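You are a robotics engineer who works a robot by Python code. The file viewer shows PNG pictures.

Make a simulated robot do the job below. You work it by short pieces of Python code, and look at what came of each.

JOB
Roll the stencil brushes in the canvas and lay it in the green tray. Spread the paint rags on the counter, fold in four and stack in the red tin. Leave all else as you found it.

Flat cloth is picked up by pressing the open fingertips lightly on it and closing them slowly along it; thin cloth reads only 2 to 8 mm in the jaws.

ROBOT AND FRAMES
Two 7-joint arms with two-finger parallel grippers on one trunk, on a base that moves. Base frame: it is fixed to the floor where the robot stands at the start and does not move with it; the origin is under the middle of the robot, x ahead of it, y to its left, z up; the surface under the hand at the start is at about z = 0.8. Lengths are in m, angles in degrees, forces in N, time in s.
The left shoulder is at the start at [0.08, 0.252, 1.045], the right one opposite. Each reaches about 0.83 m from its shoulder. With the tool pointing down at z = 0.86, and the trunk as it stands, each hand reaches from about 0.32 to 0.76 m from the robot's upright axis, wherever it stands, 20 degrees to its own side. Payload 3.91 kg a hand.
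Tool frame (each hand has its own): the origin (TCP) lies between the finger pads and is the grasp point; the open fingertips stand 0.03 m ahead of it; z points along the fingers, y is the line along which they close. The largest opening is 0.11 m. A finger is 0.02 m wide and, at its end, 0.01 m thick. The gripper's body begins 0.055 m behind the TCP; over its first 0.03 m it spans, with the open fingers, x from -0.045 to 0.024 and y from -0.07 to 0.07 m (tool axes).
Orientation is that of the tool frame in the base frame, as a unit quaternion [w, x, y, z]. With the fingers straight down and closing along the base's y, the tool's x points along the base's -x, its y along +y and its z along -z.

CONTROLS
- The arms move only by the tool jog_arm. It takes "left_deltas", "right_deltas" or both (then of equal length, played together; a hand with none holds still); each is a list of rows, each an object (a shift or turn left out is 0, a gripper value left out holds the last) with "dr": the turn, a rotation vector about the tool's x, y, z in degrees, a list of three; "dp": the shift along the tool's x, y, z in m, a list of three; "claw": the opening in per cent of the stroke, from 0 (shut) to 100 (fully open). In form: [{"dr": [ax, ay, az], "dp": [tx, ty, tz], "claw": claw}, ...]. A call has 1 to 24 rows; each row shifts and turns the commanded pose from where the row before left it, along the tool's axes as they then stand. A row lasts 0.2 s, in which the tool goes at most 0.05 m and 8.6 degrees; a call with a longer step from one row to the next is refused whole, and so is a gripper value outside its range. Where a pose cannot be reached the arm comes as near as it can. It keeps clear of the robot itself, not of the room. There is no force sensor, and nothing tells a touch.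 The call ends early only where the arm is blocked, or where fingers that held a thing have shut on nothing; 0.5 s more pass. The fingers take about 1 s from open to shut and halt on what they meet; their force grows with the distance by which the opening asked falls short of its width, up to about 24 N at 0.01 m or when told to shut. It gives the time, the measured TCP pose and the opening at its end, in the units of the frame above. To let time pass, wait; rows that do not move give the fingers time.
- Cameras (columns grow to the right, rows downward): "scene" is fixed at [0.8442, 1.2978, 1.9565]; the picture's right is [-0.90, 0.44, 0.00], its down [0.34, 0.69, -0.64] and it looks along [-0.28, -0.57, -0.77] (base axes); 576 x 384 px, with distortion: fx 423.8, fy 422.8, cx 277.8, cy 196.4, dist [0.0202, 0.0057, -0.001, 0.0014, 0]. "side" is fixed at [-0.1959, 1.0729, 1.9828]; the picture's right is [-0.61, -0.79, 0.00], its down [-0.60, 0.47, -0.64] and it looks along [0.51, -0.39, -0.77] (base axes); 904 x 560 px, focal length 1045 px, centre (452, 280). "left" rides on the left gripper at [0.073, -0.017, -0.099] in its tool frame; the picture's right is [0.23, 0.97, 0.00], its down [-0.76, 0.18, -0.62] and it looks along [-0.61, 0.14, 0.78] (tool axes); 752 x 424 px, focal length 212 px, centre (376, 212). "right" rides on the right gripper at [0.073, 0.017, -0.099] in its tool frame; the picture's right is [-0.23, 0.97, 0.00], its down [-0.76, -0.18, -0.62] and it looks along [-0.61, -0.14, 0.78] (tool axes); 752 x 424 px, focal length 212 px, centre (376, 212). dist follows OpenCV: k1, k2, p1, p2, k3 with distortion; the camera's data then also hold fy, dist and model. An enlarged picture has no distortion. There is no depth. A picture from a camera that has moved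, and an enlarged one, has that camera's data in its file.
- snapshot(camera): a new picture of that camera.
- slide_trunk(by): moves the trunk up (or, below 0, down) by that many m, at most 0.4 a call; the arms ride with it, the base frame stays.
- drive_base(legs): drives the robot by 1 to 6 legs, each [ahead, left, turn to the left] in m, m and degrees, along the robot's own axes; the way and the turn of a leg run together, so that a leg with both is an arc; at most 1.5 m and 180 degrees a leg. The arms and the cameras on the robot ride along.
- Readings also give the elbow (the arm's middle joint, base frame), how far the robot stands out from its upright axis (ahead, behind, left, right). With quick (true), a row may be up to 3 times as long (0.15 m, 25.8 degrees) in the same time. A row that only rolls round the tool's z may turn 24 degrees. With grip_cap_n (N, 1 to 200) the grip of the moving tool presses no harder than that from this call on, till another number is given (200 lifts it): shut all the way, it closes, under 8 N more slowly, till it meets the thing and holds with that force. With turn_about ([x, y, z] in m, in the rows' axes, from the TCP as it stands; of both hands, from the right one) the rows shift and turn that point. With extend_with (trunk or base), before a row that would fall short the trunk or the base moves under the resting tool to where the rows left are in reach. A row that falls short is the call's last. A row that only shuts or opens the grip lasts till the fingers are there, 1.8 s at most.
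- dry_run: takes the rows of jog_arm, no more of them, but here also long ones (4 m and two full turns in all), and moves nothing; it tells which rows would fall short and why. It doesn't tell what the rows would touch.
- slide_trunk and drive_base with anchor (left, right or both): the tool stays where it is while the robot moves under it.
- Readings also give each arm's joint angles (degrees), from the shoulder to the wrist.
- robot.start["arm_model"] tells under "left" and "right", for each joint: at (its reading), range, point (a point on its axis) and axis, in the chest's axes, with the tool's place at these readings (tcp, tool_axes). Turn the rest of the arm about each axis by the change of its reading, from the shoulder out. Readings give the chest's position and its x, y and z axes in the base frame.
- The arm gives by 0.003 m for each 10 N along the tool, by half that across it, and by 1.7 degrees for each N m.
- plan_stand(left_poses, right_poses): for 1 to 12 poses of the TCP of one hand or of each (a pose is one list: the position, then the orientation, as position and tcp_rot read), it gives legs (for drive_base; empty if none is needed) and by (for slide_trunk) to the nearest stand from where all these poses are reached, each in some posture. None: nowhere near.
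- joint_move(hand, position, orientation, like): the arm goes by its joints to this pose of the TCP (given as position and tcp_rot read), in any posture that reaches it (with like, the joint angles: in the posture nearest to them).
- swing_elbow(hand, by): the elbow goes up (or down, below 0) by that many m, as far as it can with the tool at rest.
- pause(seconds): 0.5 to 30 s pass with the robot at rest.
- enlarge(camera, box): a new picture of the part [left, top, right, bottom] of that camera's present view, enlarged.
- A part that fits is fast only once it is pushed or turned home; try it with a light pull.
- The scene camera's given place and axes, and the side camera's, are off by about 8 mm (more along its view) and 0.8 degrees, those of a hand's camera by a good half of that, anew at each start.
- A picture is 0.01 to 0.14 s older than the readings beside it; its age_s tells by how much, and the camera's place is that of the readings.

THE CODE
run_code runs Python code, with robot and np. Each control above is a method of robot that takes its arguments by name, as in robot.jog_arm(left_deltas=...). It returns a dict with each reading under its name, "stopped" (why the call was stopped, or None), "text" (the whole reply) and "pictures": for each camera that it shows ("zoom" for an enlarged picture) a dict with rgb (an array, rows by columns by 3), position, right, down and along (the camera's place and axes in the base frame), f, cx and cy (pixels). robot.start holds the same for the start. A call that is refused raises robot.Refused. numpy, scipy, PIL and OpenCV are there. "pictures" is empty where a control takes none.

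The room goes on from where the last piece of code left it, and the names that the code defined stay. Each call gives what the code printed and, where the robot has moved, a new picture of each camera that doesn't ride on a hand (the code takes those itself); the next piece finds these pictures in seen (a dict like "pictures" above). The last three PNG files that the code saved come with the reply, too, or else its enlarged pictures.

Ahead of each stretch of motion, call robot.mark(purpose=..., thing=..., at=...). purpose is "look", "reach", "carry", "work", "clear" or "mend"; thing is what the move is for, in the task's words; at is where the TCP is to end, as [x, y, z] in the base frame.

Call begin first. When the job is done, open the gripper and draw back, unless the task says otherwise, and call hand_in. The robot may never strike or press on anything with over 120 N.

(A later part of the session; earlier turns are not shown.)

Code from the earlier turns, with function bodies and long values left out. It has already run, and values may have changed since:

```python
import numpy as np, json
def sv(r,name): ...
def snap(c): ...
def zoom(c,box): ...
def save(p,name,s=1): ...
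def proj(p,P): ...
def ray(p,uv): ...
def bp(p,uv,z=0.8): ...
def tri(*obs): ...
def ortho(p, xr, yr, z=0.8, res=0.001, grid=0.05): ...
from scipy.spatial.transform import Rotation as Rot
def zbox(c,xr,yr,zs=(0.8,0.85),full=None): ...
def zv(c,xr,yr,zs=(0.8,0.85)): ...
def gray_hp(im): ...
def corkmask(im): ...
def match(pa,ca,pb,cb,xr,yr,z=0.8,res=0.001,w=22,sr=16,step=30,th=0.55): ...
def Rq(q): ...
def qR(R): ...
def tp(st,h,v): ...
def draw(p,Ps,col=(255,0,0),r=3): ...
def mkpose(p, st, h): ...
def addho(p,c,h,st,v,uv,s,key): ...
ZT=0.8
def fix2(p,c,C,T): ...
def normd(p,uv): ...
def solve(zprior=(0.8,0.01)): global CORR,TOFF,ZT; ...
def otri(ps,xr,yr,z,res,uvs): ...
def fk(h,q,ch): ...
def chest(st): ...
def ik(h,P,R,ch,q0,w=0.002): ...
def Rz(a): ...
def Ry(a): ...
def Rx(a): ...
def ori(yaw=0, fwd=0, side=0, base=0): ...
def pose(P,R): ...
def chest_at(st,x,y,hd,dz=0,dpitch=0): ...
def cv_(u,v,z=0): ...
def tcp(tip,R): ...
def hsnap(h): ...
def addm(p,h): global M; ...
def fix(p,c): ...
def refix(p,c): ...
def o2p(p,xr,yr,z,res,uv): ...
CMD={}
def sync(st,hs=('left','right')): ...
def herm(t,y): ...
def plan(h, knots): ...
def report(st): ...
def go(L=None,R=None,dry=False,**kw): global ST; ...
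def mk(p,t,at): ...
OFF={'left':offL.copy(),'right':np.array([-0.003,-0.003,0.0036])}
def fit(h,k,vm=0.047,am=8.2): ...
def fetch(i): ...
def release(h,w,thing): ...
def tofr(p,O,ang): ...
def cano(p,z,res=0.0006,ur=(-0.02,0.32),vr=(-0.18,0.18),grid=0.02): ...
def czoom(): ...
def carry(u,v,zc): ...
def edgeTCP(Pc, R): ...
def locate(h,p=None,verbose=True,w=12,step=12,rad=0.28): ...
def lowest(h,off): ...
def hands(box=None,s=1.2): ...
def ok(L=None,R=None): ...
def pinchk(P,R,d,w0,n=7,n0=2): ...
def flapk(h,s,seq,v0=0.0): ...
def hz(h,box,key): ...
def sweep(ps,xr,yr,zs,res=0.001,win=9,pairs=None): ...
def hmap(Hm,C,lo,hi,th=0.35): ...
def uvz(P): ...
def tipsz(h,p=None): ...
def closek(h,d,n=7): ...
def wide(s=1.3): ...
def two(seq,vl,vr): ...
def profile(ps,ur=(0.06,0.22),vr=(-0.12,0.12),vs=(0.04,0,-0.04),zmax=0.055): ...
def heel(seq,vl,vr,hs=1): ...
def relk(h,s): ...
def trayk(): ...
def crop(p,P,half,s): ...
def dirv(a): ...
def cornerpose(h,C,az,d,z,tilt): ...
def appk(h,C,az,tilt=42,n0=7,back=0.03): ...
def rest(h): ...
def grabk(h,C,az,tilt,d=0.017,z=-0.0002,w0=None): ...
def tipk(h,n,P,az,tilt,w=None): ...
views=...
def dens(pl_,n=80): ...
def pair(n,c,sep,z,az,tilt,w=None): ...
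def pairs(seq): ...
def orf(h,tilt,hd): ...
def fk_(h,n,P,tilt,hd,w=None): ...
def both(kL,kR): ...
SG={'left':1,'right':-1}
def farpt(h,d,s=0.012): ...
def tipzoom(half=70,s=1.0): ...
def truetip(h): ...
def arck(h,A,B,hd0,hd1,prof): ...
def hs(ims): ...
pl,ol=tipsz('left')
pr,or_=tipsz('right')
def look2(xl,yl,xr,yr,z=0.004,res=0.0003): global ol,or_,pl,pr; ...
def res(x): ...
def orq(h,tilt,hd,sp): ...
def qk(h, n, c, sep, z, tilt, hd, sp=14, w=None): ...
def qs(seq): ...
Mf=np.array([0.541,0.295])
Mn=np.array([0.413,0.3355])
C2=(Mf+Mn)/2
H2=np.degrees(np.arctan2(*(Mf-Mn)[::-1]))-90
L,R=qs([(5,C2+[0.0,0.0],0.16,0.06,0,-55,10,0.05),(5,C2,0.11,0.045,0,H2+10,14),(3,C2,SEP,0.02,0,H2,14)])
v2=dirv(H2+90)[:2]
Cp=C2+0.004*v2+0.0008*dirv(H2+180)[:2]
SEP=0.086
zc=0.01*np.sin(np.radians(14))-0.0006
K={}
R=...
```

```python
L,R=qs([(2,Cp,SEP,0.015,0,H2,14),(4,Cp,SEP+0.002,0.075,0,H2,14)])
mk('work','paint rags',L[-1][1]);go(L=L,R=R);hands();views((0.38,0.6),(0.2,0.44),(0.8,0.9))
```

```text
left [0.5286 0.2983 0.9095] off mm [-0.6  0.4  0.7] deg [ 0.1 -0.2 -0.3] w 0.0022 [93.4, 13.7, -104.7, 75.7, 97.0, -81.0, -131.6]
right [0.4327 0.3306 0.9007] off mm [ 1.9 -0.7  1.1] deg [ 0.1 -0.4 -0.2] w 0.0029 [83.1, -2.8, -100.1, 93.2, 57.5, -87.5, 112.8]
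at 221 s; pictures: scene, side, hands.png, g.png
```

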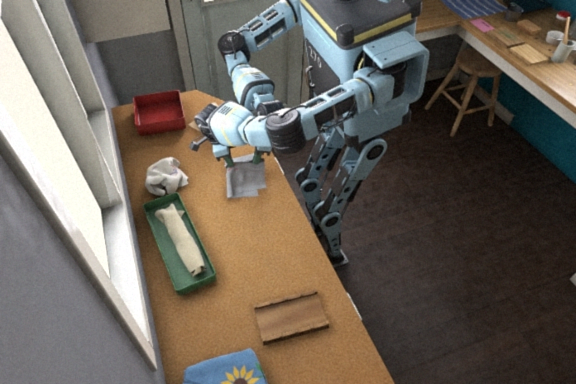

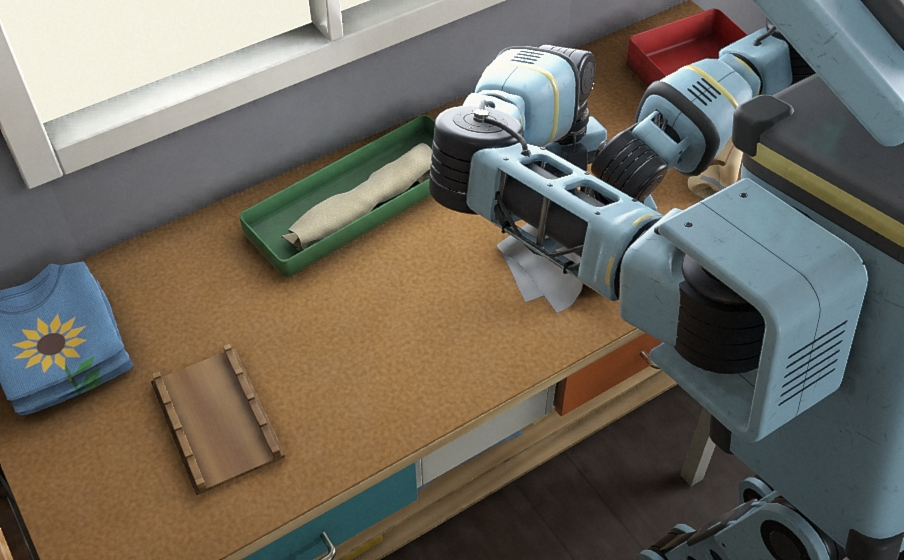

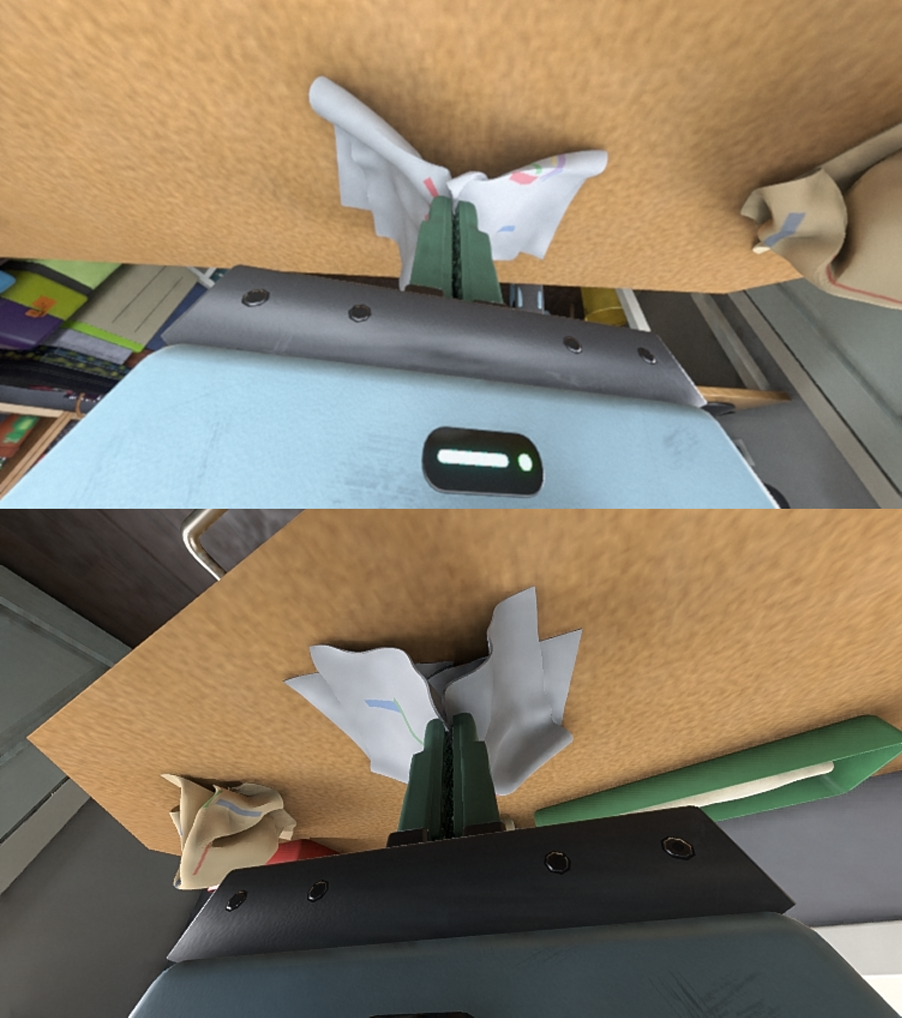

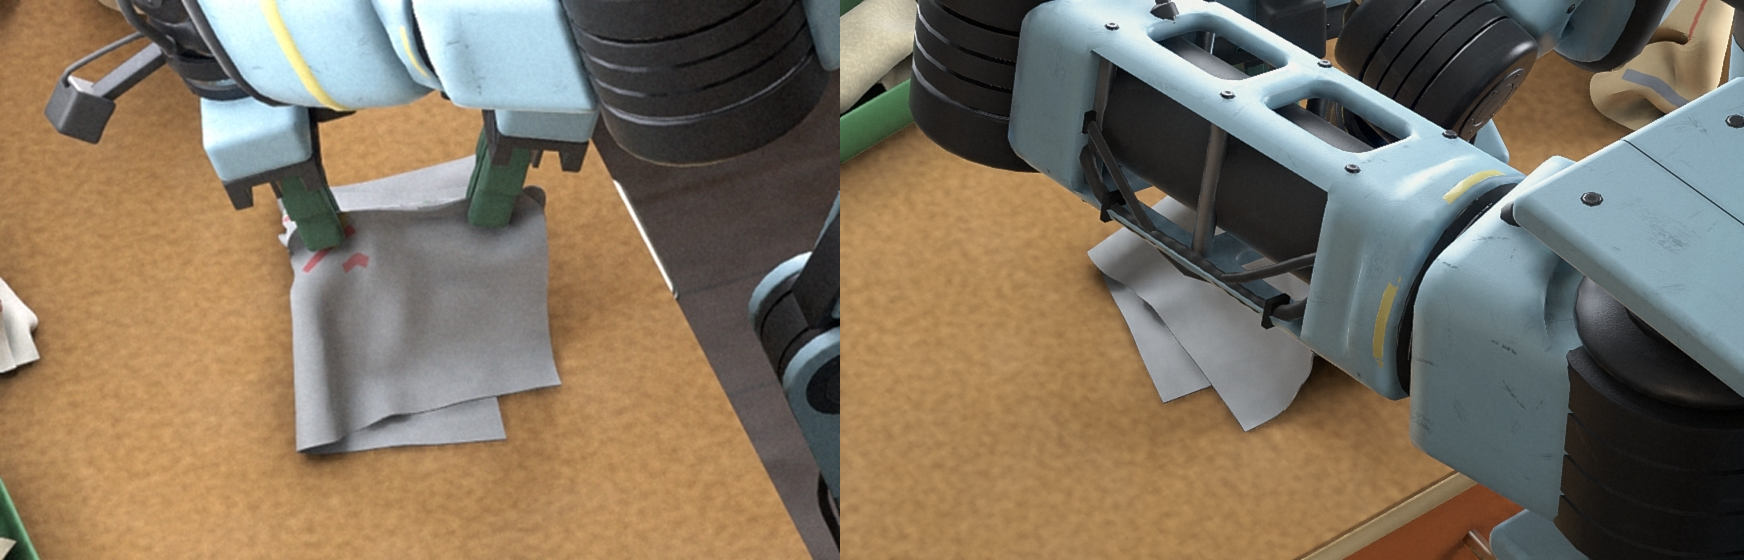

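```python
a=zoom('right',[250,60,500,240])['rgb'];b=zoom('left',[250,50,520,240])['rgb']
save(hs([a,b]),'tips',1.25)
a=zv('scene',(0.40,0.56),(0.27,0.42),(0.8,0.88));save(a['rgb'],'g',2)
```

```text
at 221 s; pictures: tips.png, g.png
```

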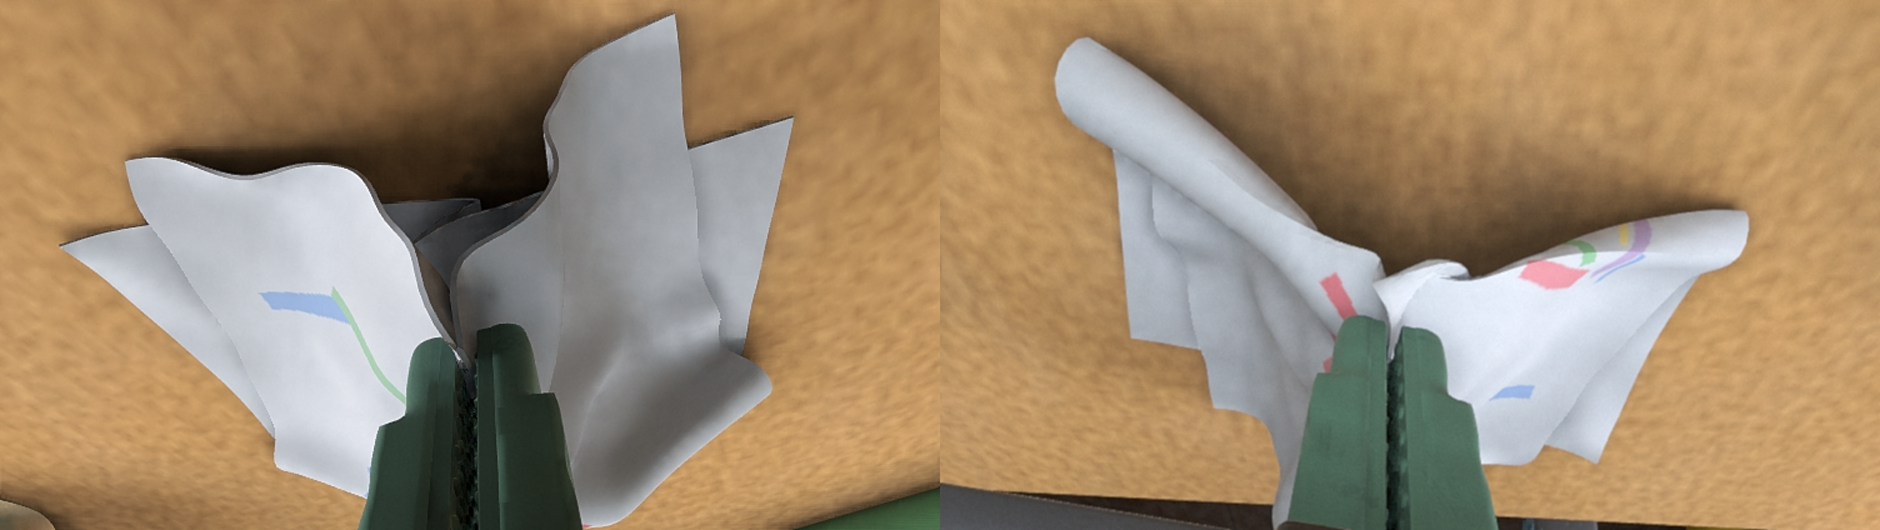

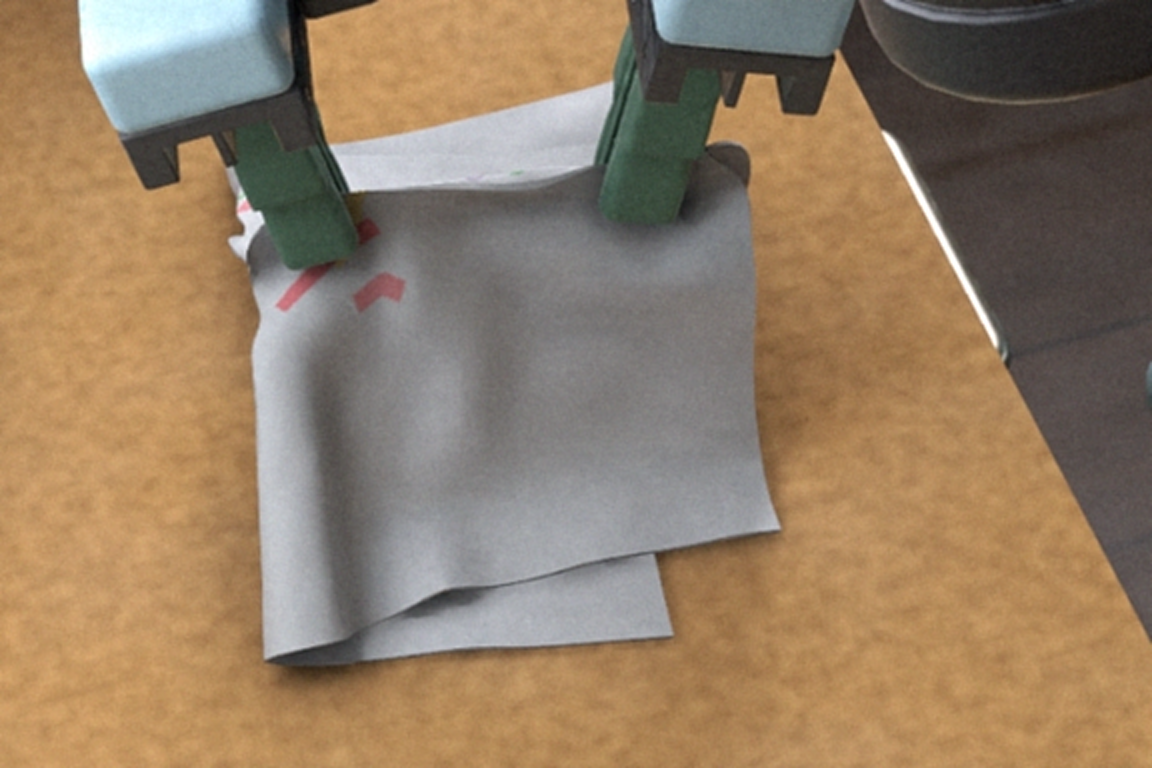

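```python
c=Cp-0.02*v2
L,R=qs([(4,c,SEP,0.018,0,H2,14),(2,c,SEP,0.018,0,H2,14,0.045),(3,c,SEP+0.02,0.075,0,H2,14)])
mk('mend','paint rags',L[-1][1])
if ok(L,R): go(L=L,R=R)
look2((0.36,0.60),(0.18,0.46),(0.33,0.57),(0.18,0.46),res=0.0004);hands();views((0.35,0.6),(0.18,0.46),(0.8,0.85))
```

```text
left [0.5194 0.3014 0.9091] off mm [0.7 0.2 0.3] deg [-0.  -0.4 -0.3] w 0.0453 [93.2, 15.0, -104.5, 78.9, 96.0, -80.8, -129.6]
right [0.4047 0.34   0.8993] off mm [ 1.5 -0.  -0.3] deg [ 0.2 -0.2 -0.3] w 0.0449 [81.6, -4.3, -100.5, 96.1, 56.5, -89.9, 116.8]
left n 428 tip offset mm [ 0.9  1.  -4. ] rot [ 0.04 -0.85 -0.38] sd [0.1 0.1 0.1] rms 0.14
right n 616 tip offset mm [ 1.1 -1.1  5.5] rot [ 0.02  0.05 -0.23] sd [0.1 0.1 0.1] rms 0.12
at 228 s; pictures: scene, side, o2.png, hands.png, g.png
```

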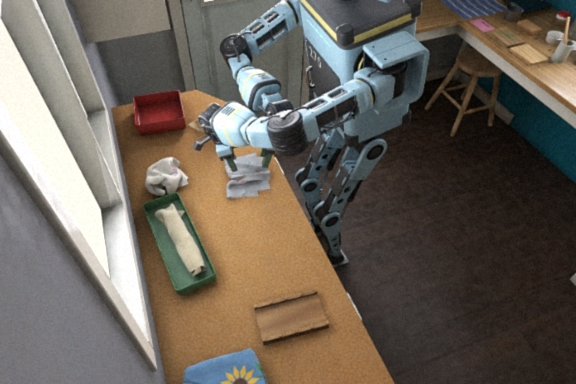

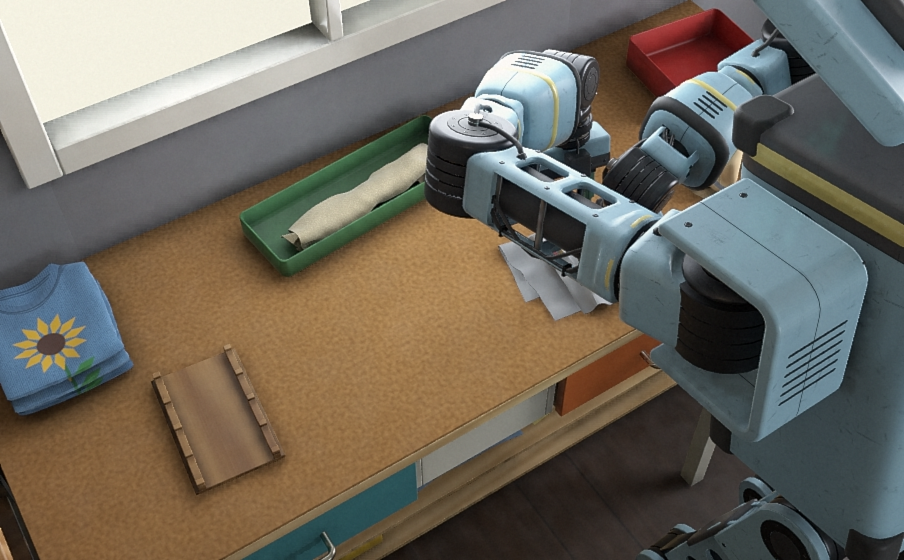

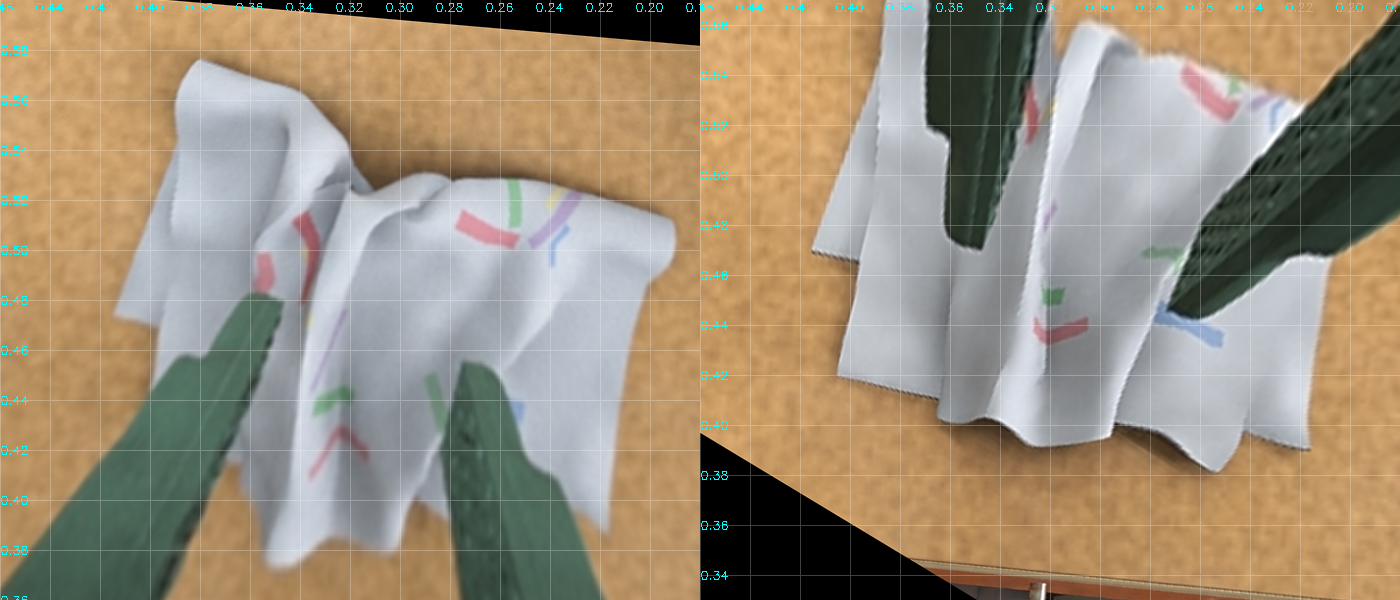

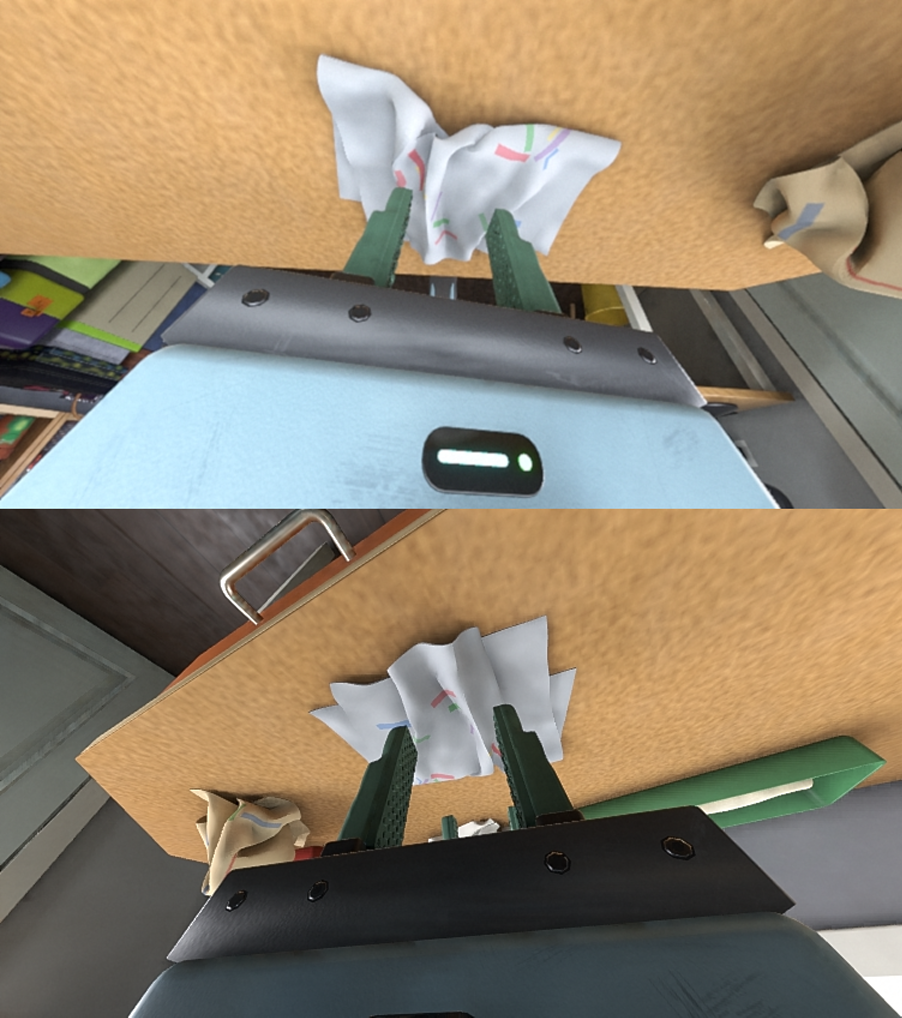

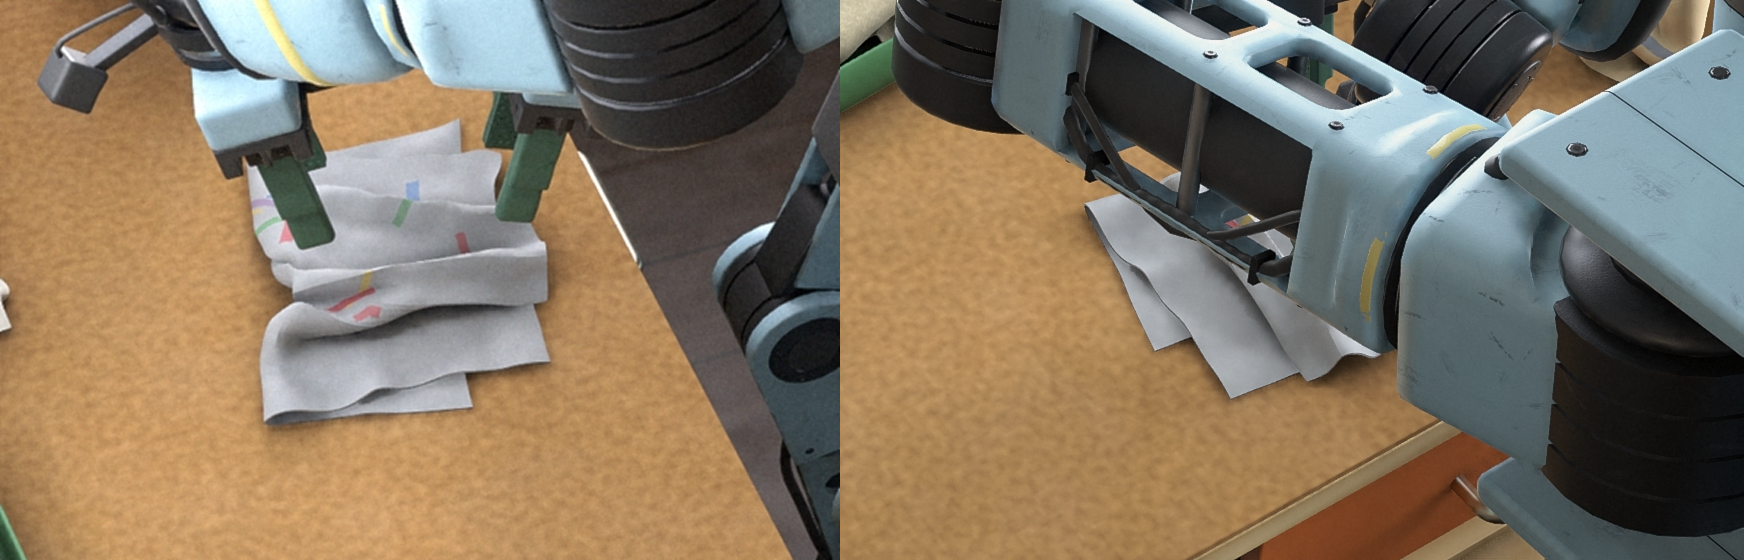

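```python
CL=np.array([0.419,0.405]);CR=np.array([0.381,0.256]);AL,AR=-55,12
OFF['left']=np.array([-0.003,0,-0.0015]);OFF['right']=np.array([0.0015,0,0.0058])
L=[tipk('left',8,(0.49,0.385,0.075),-130,14),(8,)+cornerpose('left',CL,AL,-0.022,0.03,34)+(0.03,),(2,)+cornerpose('left',CL,AL,-0.012,0.014,38)+(None,)]
R=[tipk('right',8,(0.385,0.28,0.07),-2,20),(8,)+cornerpose('right',CR,AR,-0.022,0.03,30)+(0.028,),(2,)+cornerpose('right',CR,AR,-0.014,0.014,32)+(None,)]
L,R=both(L,R);print([k[0] for k in L])
if ok(L,R):
    mk('reach','paint rags',L[-1][1]);go(L=L,R=R)
    look2((0.37,0.49),(0.35,0.47),(0.34,0.46),(0.19,0.31),z=0.002,res=0.0002);print(lowest('left',ol),lowest('right',or_));tipzoom(100)
```

```text
[10, 12, 2]
left [0.4098 0.4243 0.8462] off mm [ 0.8  0.8 -0.3] deg [ 0.2 -0.2  0.1] w 0.0304 [59.8, 62.2, -96.1, 126.8, 21.5, -36.9, 39.6]
right [0.3597 0.2524 0.8394] off mm [ 1.1  0.9 -0.7] deg [ 0.2 -0.3 -0.4] w 0.0277 [81.9, 8.9, -123.2, 119.0, 22.2, -81.7, 113.2]
left n 350 tip offset mm [-6.6  0.2 -0.7] rot [-0.07  0.46 -1.16] sd [0.2 0.2 0.1] rms 0.12
right n 313 tip offset mm [ 2.6 -0.6  5.6] rot [-0.   -0.07 -0.46] sd [0.1 0.2 0.1] rms 0.16
[14.4, 14.6] [13.1, 13.1]
at 234 s; pictures: scene, side, o2.png, tips.png
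```

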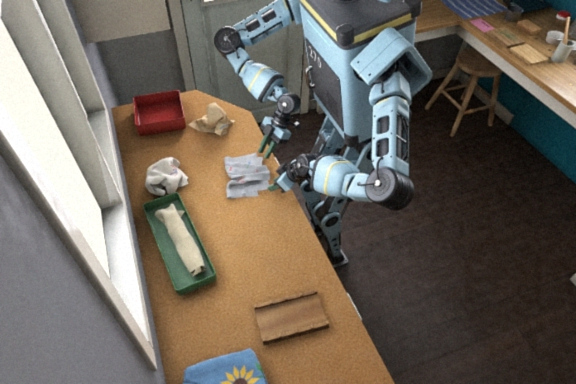

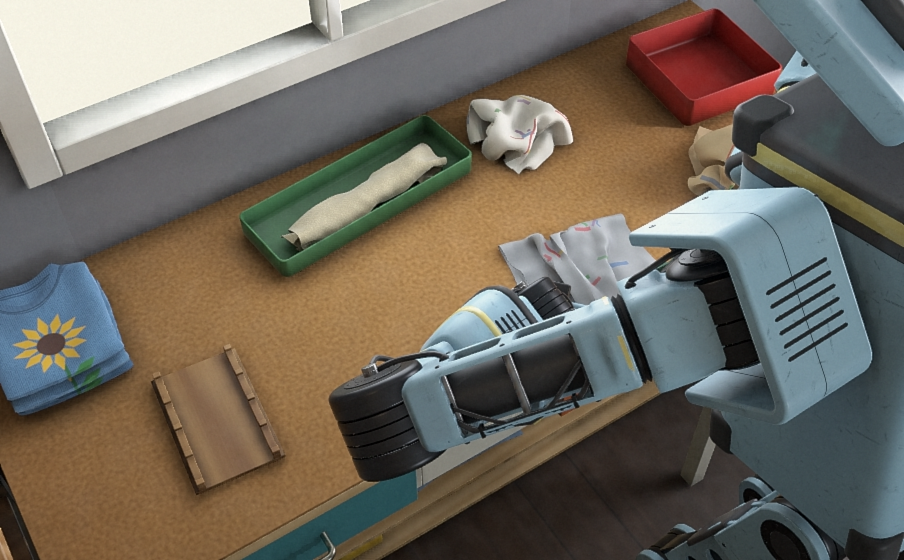

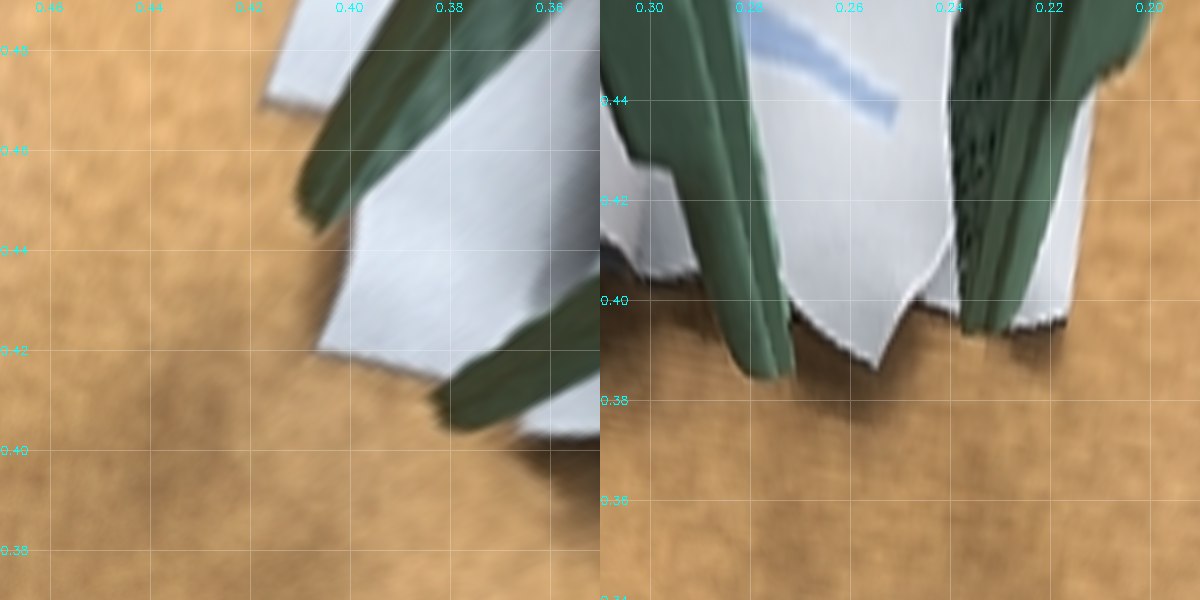

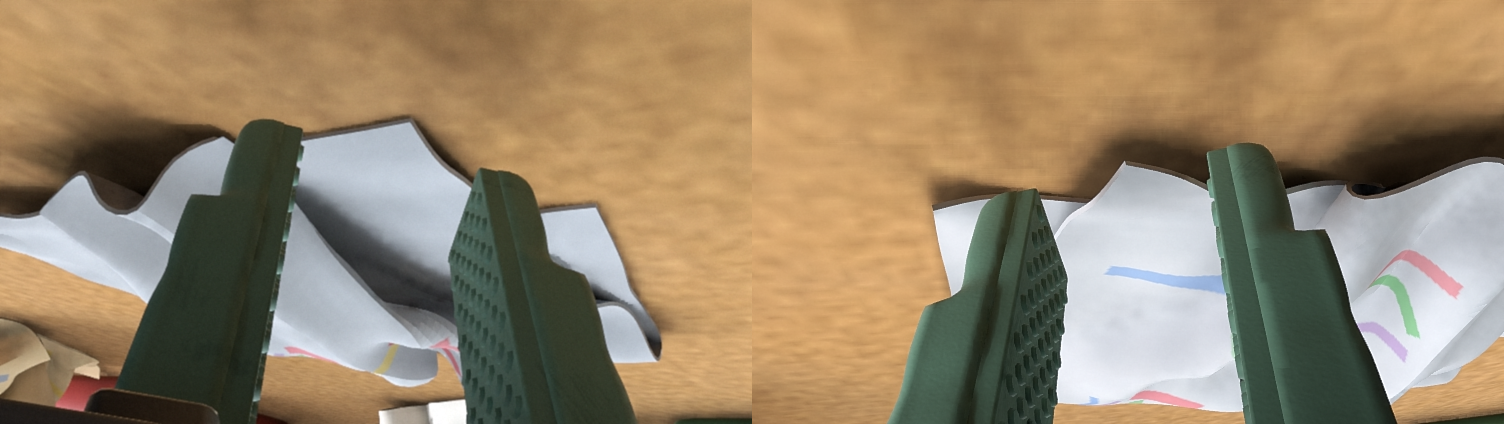

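```python
OFF['left']=ol.copy();OFF['right']=or_.copy()
CL=np.array([0.420,0.406]);CR=np.array([0.380,0.2555])
L=[(2,)+cornerpose('left',CL,AL,0.004,0.008,38)+(None,)]+grabk('left',CL,AL,38,0.021,-0.0002)
R=[(2,)+cornerpose('right',CR,AR,0.0,0.012,32)+(None,)]+grabk('right',CR,AR,32,0.0145,0.0002)
if ok(L,R):
    mk('reach','paint rags',L[2][1]);go(L=L,R=R);tipzoom(100)
```

```text
left [0.4342 0.3981 0.8341] off mm [1.6 0.8 2.7] deg [-0.2 -0.5 -0. ] w 0.0022 [60.6, 55.9, -95.3, 121.0, 23.6, -37.3, 39.0]
right [0.3861 0.2575 0.8278] off mm [ 1.8 -0.1  1.2] deg [-0.1 -0.5  0. ] w 0.0022 [82.3, 8.4, -122.9, 113.5, 23.1, -76.9, 110.7]
at 238 s; pictures: scene, side, tips.png
```

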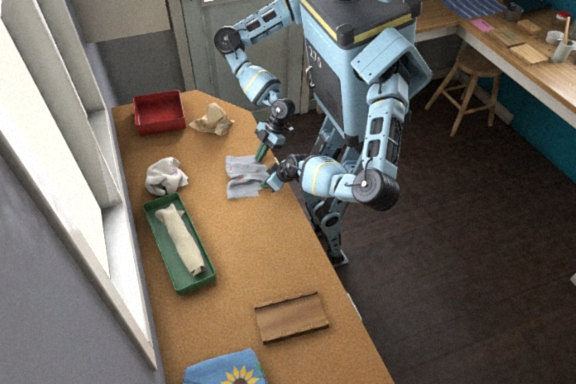

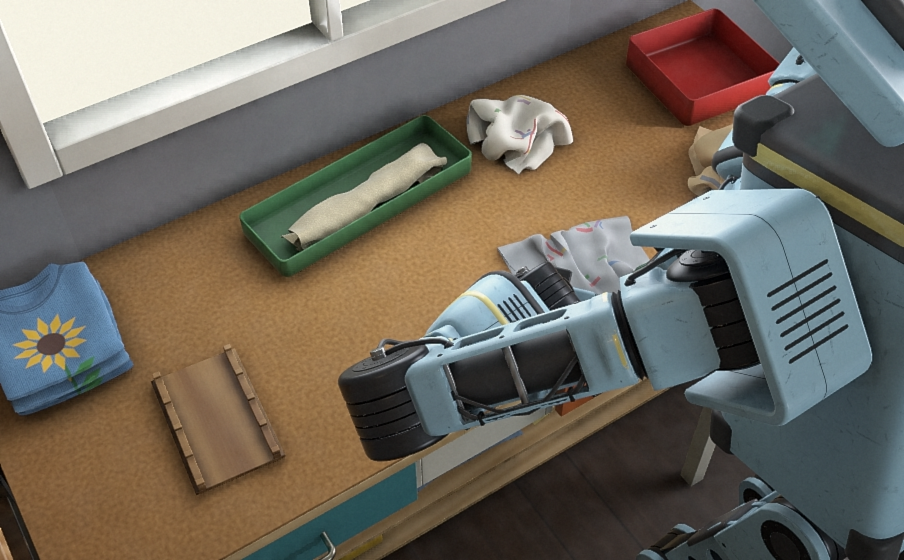

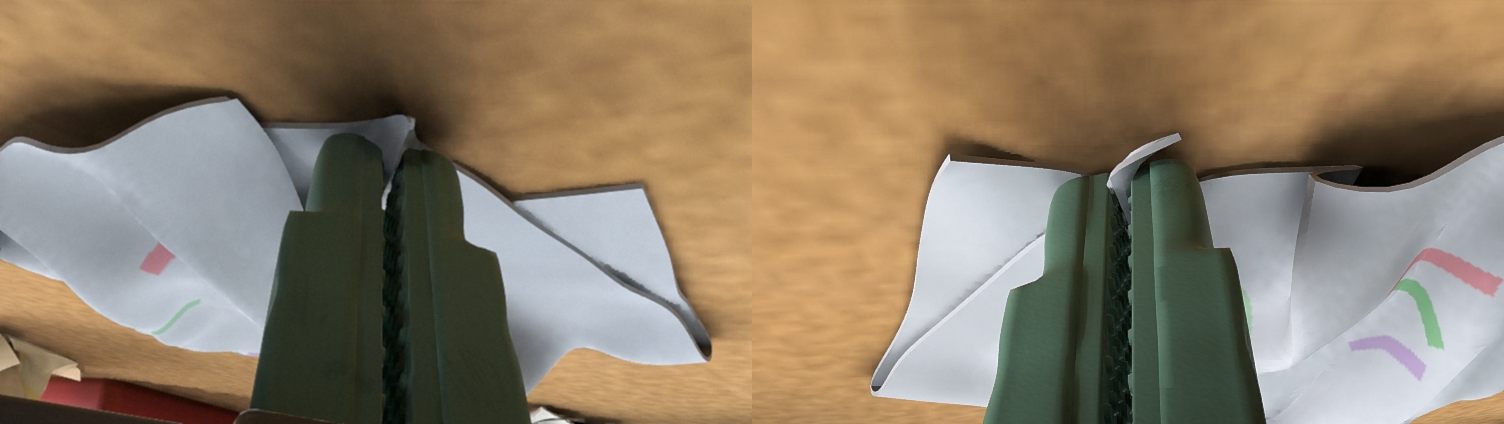

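```python
OFF['left']=np.array([-0.003,0,-0.002]);OFF['right']=np.array([0.001,0,0.0058])
tl,tr=truetip('left'),truetip('right');print(tl,tr)
L,R=pairs([(3,(0.43,0.32),0.175,0.05,38,32),(3,(0.455,0.32),0.23,0.15,42,30),(4,(0.48,0.32),0.24,0.30,42,30)])
print([k[0] for k in L])
if ok(L,R):
    mk('work','paint rags',L[-1][1]);go(L=L,R=R);views((0.38,0.6),(0.18,0.46),(0.8,1.12));hands()
```

```text
[0.44198268 0.38288282 0.80860167] [0.40285509 0.26078811 0.8082827 ]
[4, 3, 4]
left [0.4817 0.4493 1.1307] off mm [-1.5 -1.2  1.5] deg [-0.5 -0.3 -0.5] w 0.0022 [97.5, 65.9, -75.0, 132.9, 83.7, -71.7, 26.0]
right [0.455  0.1936 1.123 ] off mm [-1.6  2.2  1.6] deg [ 0.7 -0.6  0.1] w 0.0022 [138.6, 28.4, -120.8, 127.9, 80.5, -43.6, 62.2]
at 241 s; pictures: scene, side, g.png, hands.png
```

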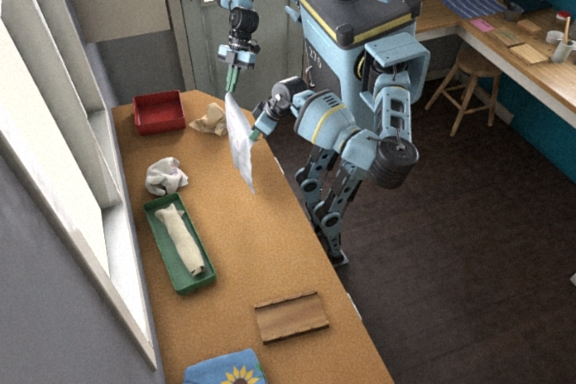

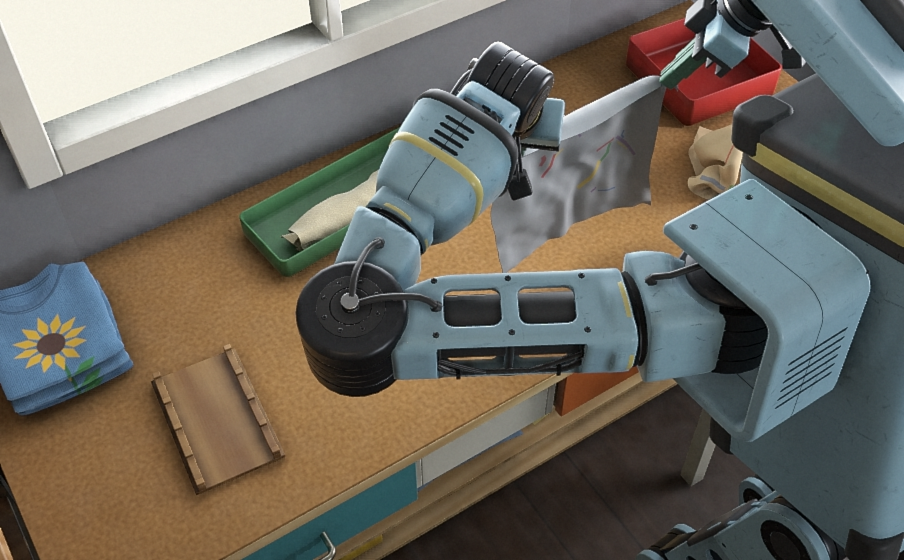

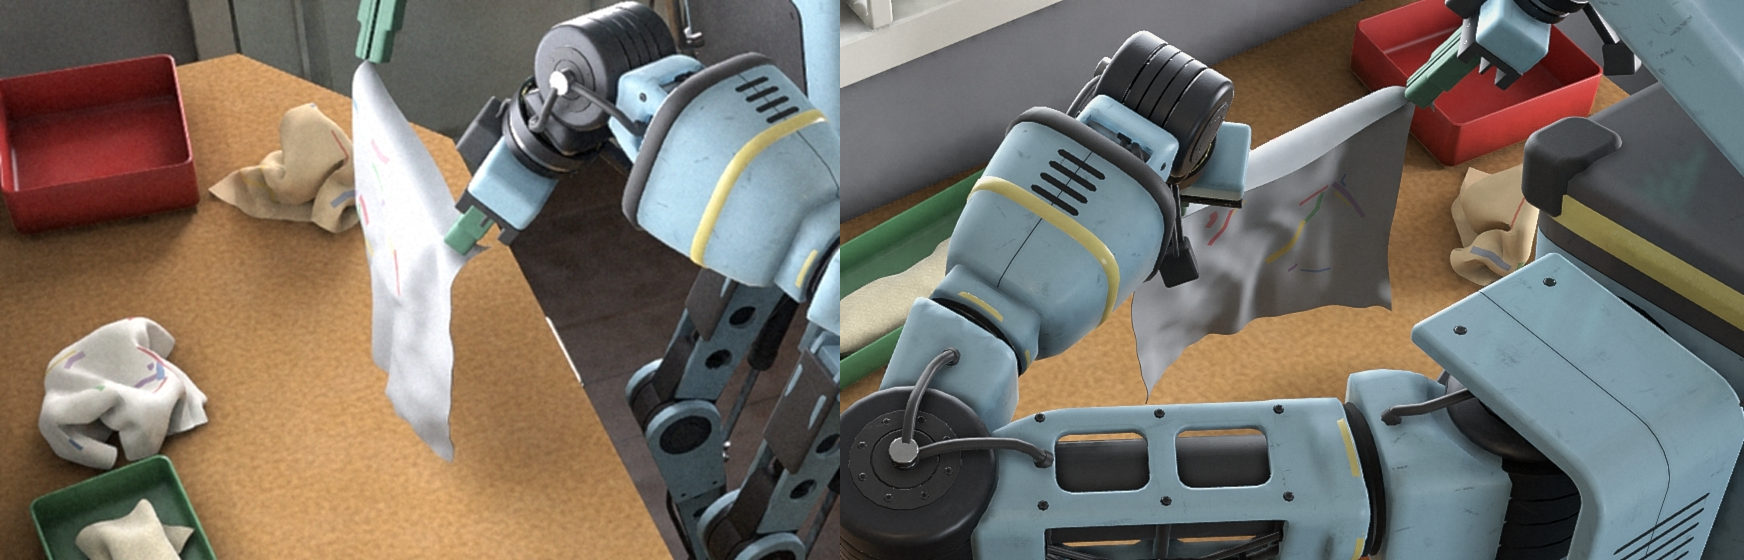

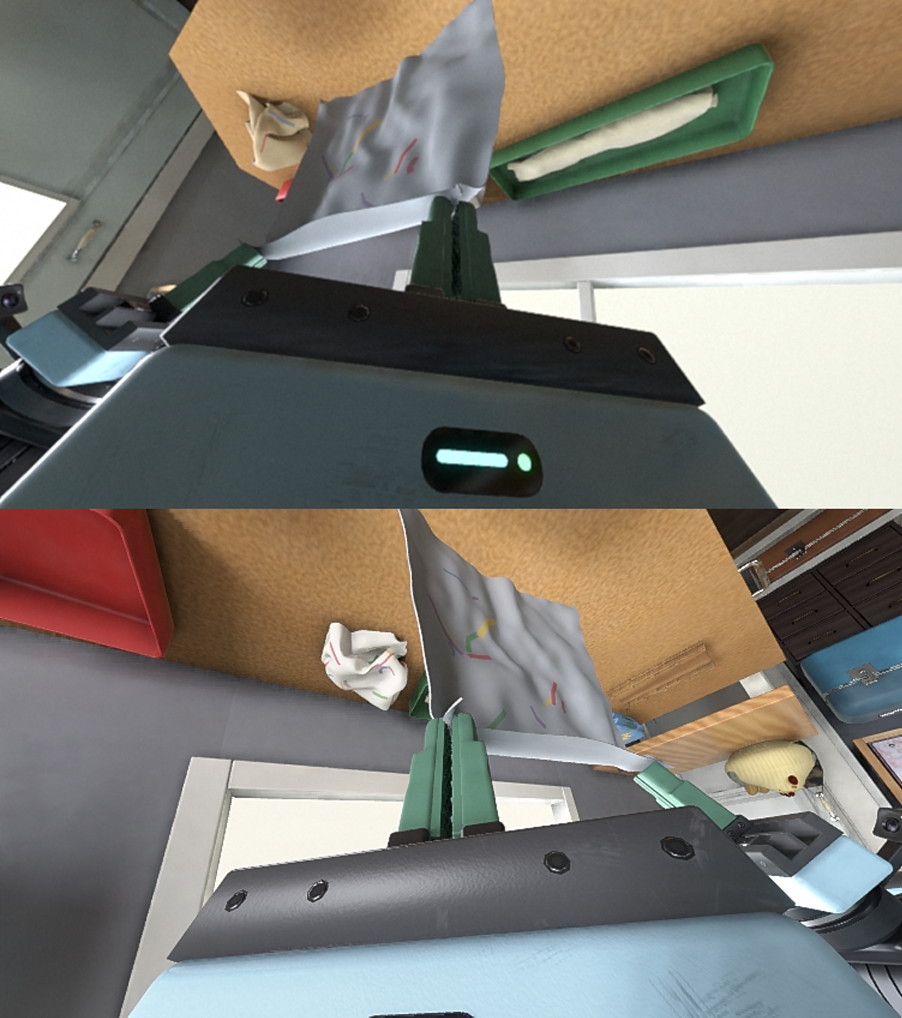

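```python
HE=-5.1;ue=dirv(HE)[:2];ve=dirv(HE+90)[:2]
def xe(y): return 0.3177+0.09*y
def EP(u,y0,v=0): return np.array([xe(y0),y0])+u*ue+v*ve
def ck(n,c,sep,z,hd,azl,azr,tl,tr,w=None):
    c=np.array(c[:2]);v=dirv(hd+90)[:2];l=c+v*sep/2;r=c-v*sep/2
    return tipk('left',n,(l[0],l[1],z),hd-azl,tl,w),tipk('right',n,(r[0],r[1],z),hd+azr,tr,w)
def cs(seq):
    k=[ck(*a) for a in seq];return both([a[0] for a in k],[a[1] for a in k])
def dry(L,R):
    t=robot.dry_run(left_deltas=plan('left',L)[0],right_deltas=plan('right',R)[0])['text'];print(sum(k[0] for k in L),t);return t.startswith('every')
def dryseq(L,R):
    # long rows, one per knot
    out={}
    for h,k in(('left',L),('right',R)):
        P,Rr=CMD[h];rows=[]
        for _,Pn,Rn,w in k:
            Pn=P if Pn is None else Pn;Rn=Rr if Rn is None else Rn
            rows.append({'dp':[float(v) for v in Rr.T@(Pn-P)],'dr':[float(v) for v in np.degrees(Rot.from_matrix(Rr.T@Rn).as_rotvec())]});P,Rr=Pn,Rn
        out[h+'_deltas']=rows
    t=robot.dry_run(**out)['text'];print(t);return t.startswith('every')
YT=0.272;UC=0.114;hd2=HE-90;SP=0.232
def zc_(s): return EP(UC,YT,-s)
S1=[(4,(0.478,0.315),SP,0.297,-35,42,50,24,27),(4,(0.47,0.31),SP,0.29,-65,40,58,18,24),(4,zc_(-0.032),SP,0.278,hd2,38,65,14,20)]
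S2=[(2,zc_(-0.012),SP,0.255,hd2,38,65,12,20),(2,zc_(0.032),SP,0.229,hd2,38,65,10,18),(3,zc_(0.09),SP,0.175,hd2,36,65,8,16),(3,zc_(0.152),SP,0.116,hd2,34,65,8,16),(2,zc_(0.138),SP,0.097,hd2,34,65,10,18),(3,zc_(0.088),SP,0.058,hd2,36,65,16,22),(3,zc_(0.04),SP,0.024,hd2,38,65,22,26)]
L,R=cs(S1+S2);print([k[0] for k in L]);dryseq(L,R)
```

```text
[5, 4, 5, 2, 2, 3, 3, 2, 3, 3]
every row is in reach
at 243 s; pictures: scene, side
```

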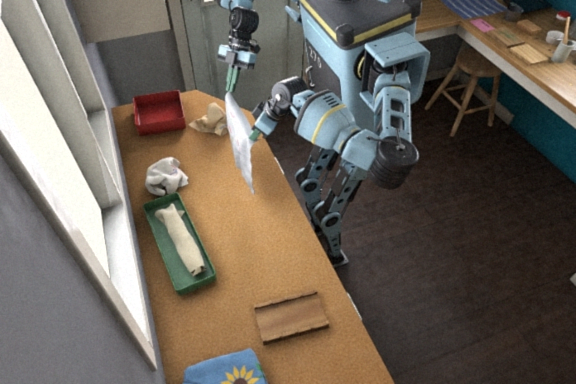

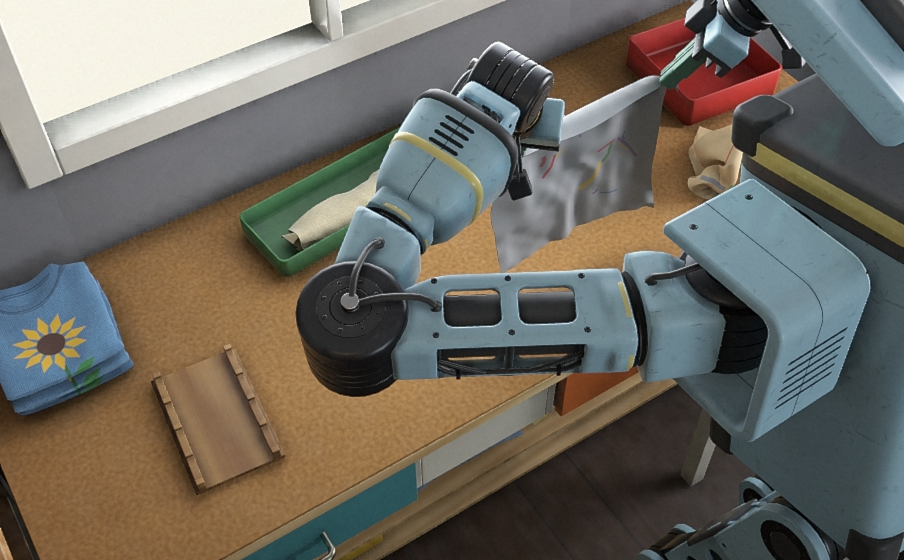

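```python
L,R=cs(S1)
mk('work','paint rags',L[-1][1]);go(L=L,R=R);views((0.3,0.62),(0.22,0.36),(0.8,1.1));hands()
```

```text
left [0.5804 0.2886 1.1106] off mm [-1.7 -0.1  0.3] deg [ 0.1  0.4 -0.4] w 0.0022 [100.9, 18.5, -80.4, 74.4, 100.8, -95.0, -71.0]
right [0.3346 0.3093 1.101 ] off mm [ 1.4  0.1 -0.6] deg [ 0.1 -0.7 -0.1] w 0.0022 [139.4, -9.8, -105.9, 117.0, 104.0, -71.8, 144.0]
at 247 s; pictures: scene, side, g.png, hands.png
```

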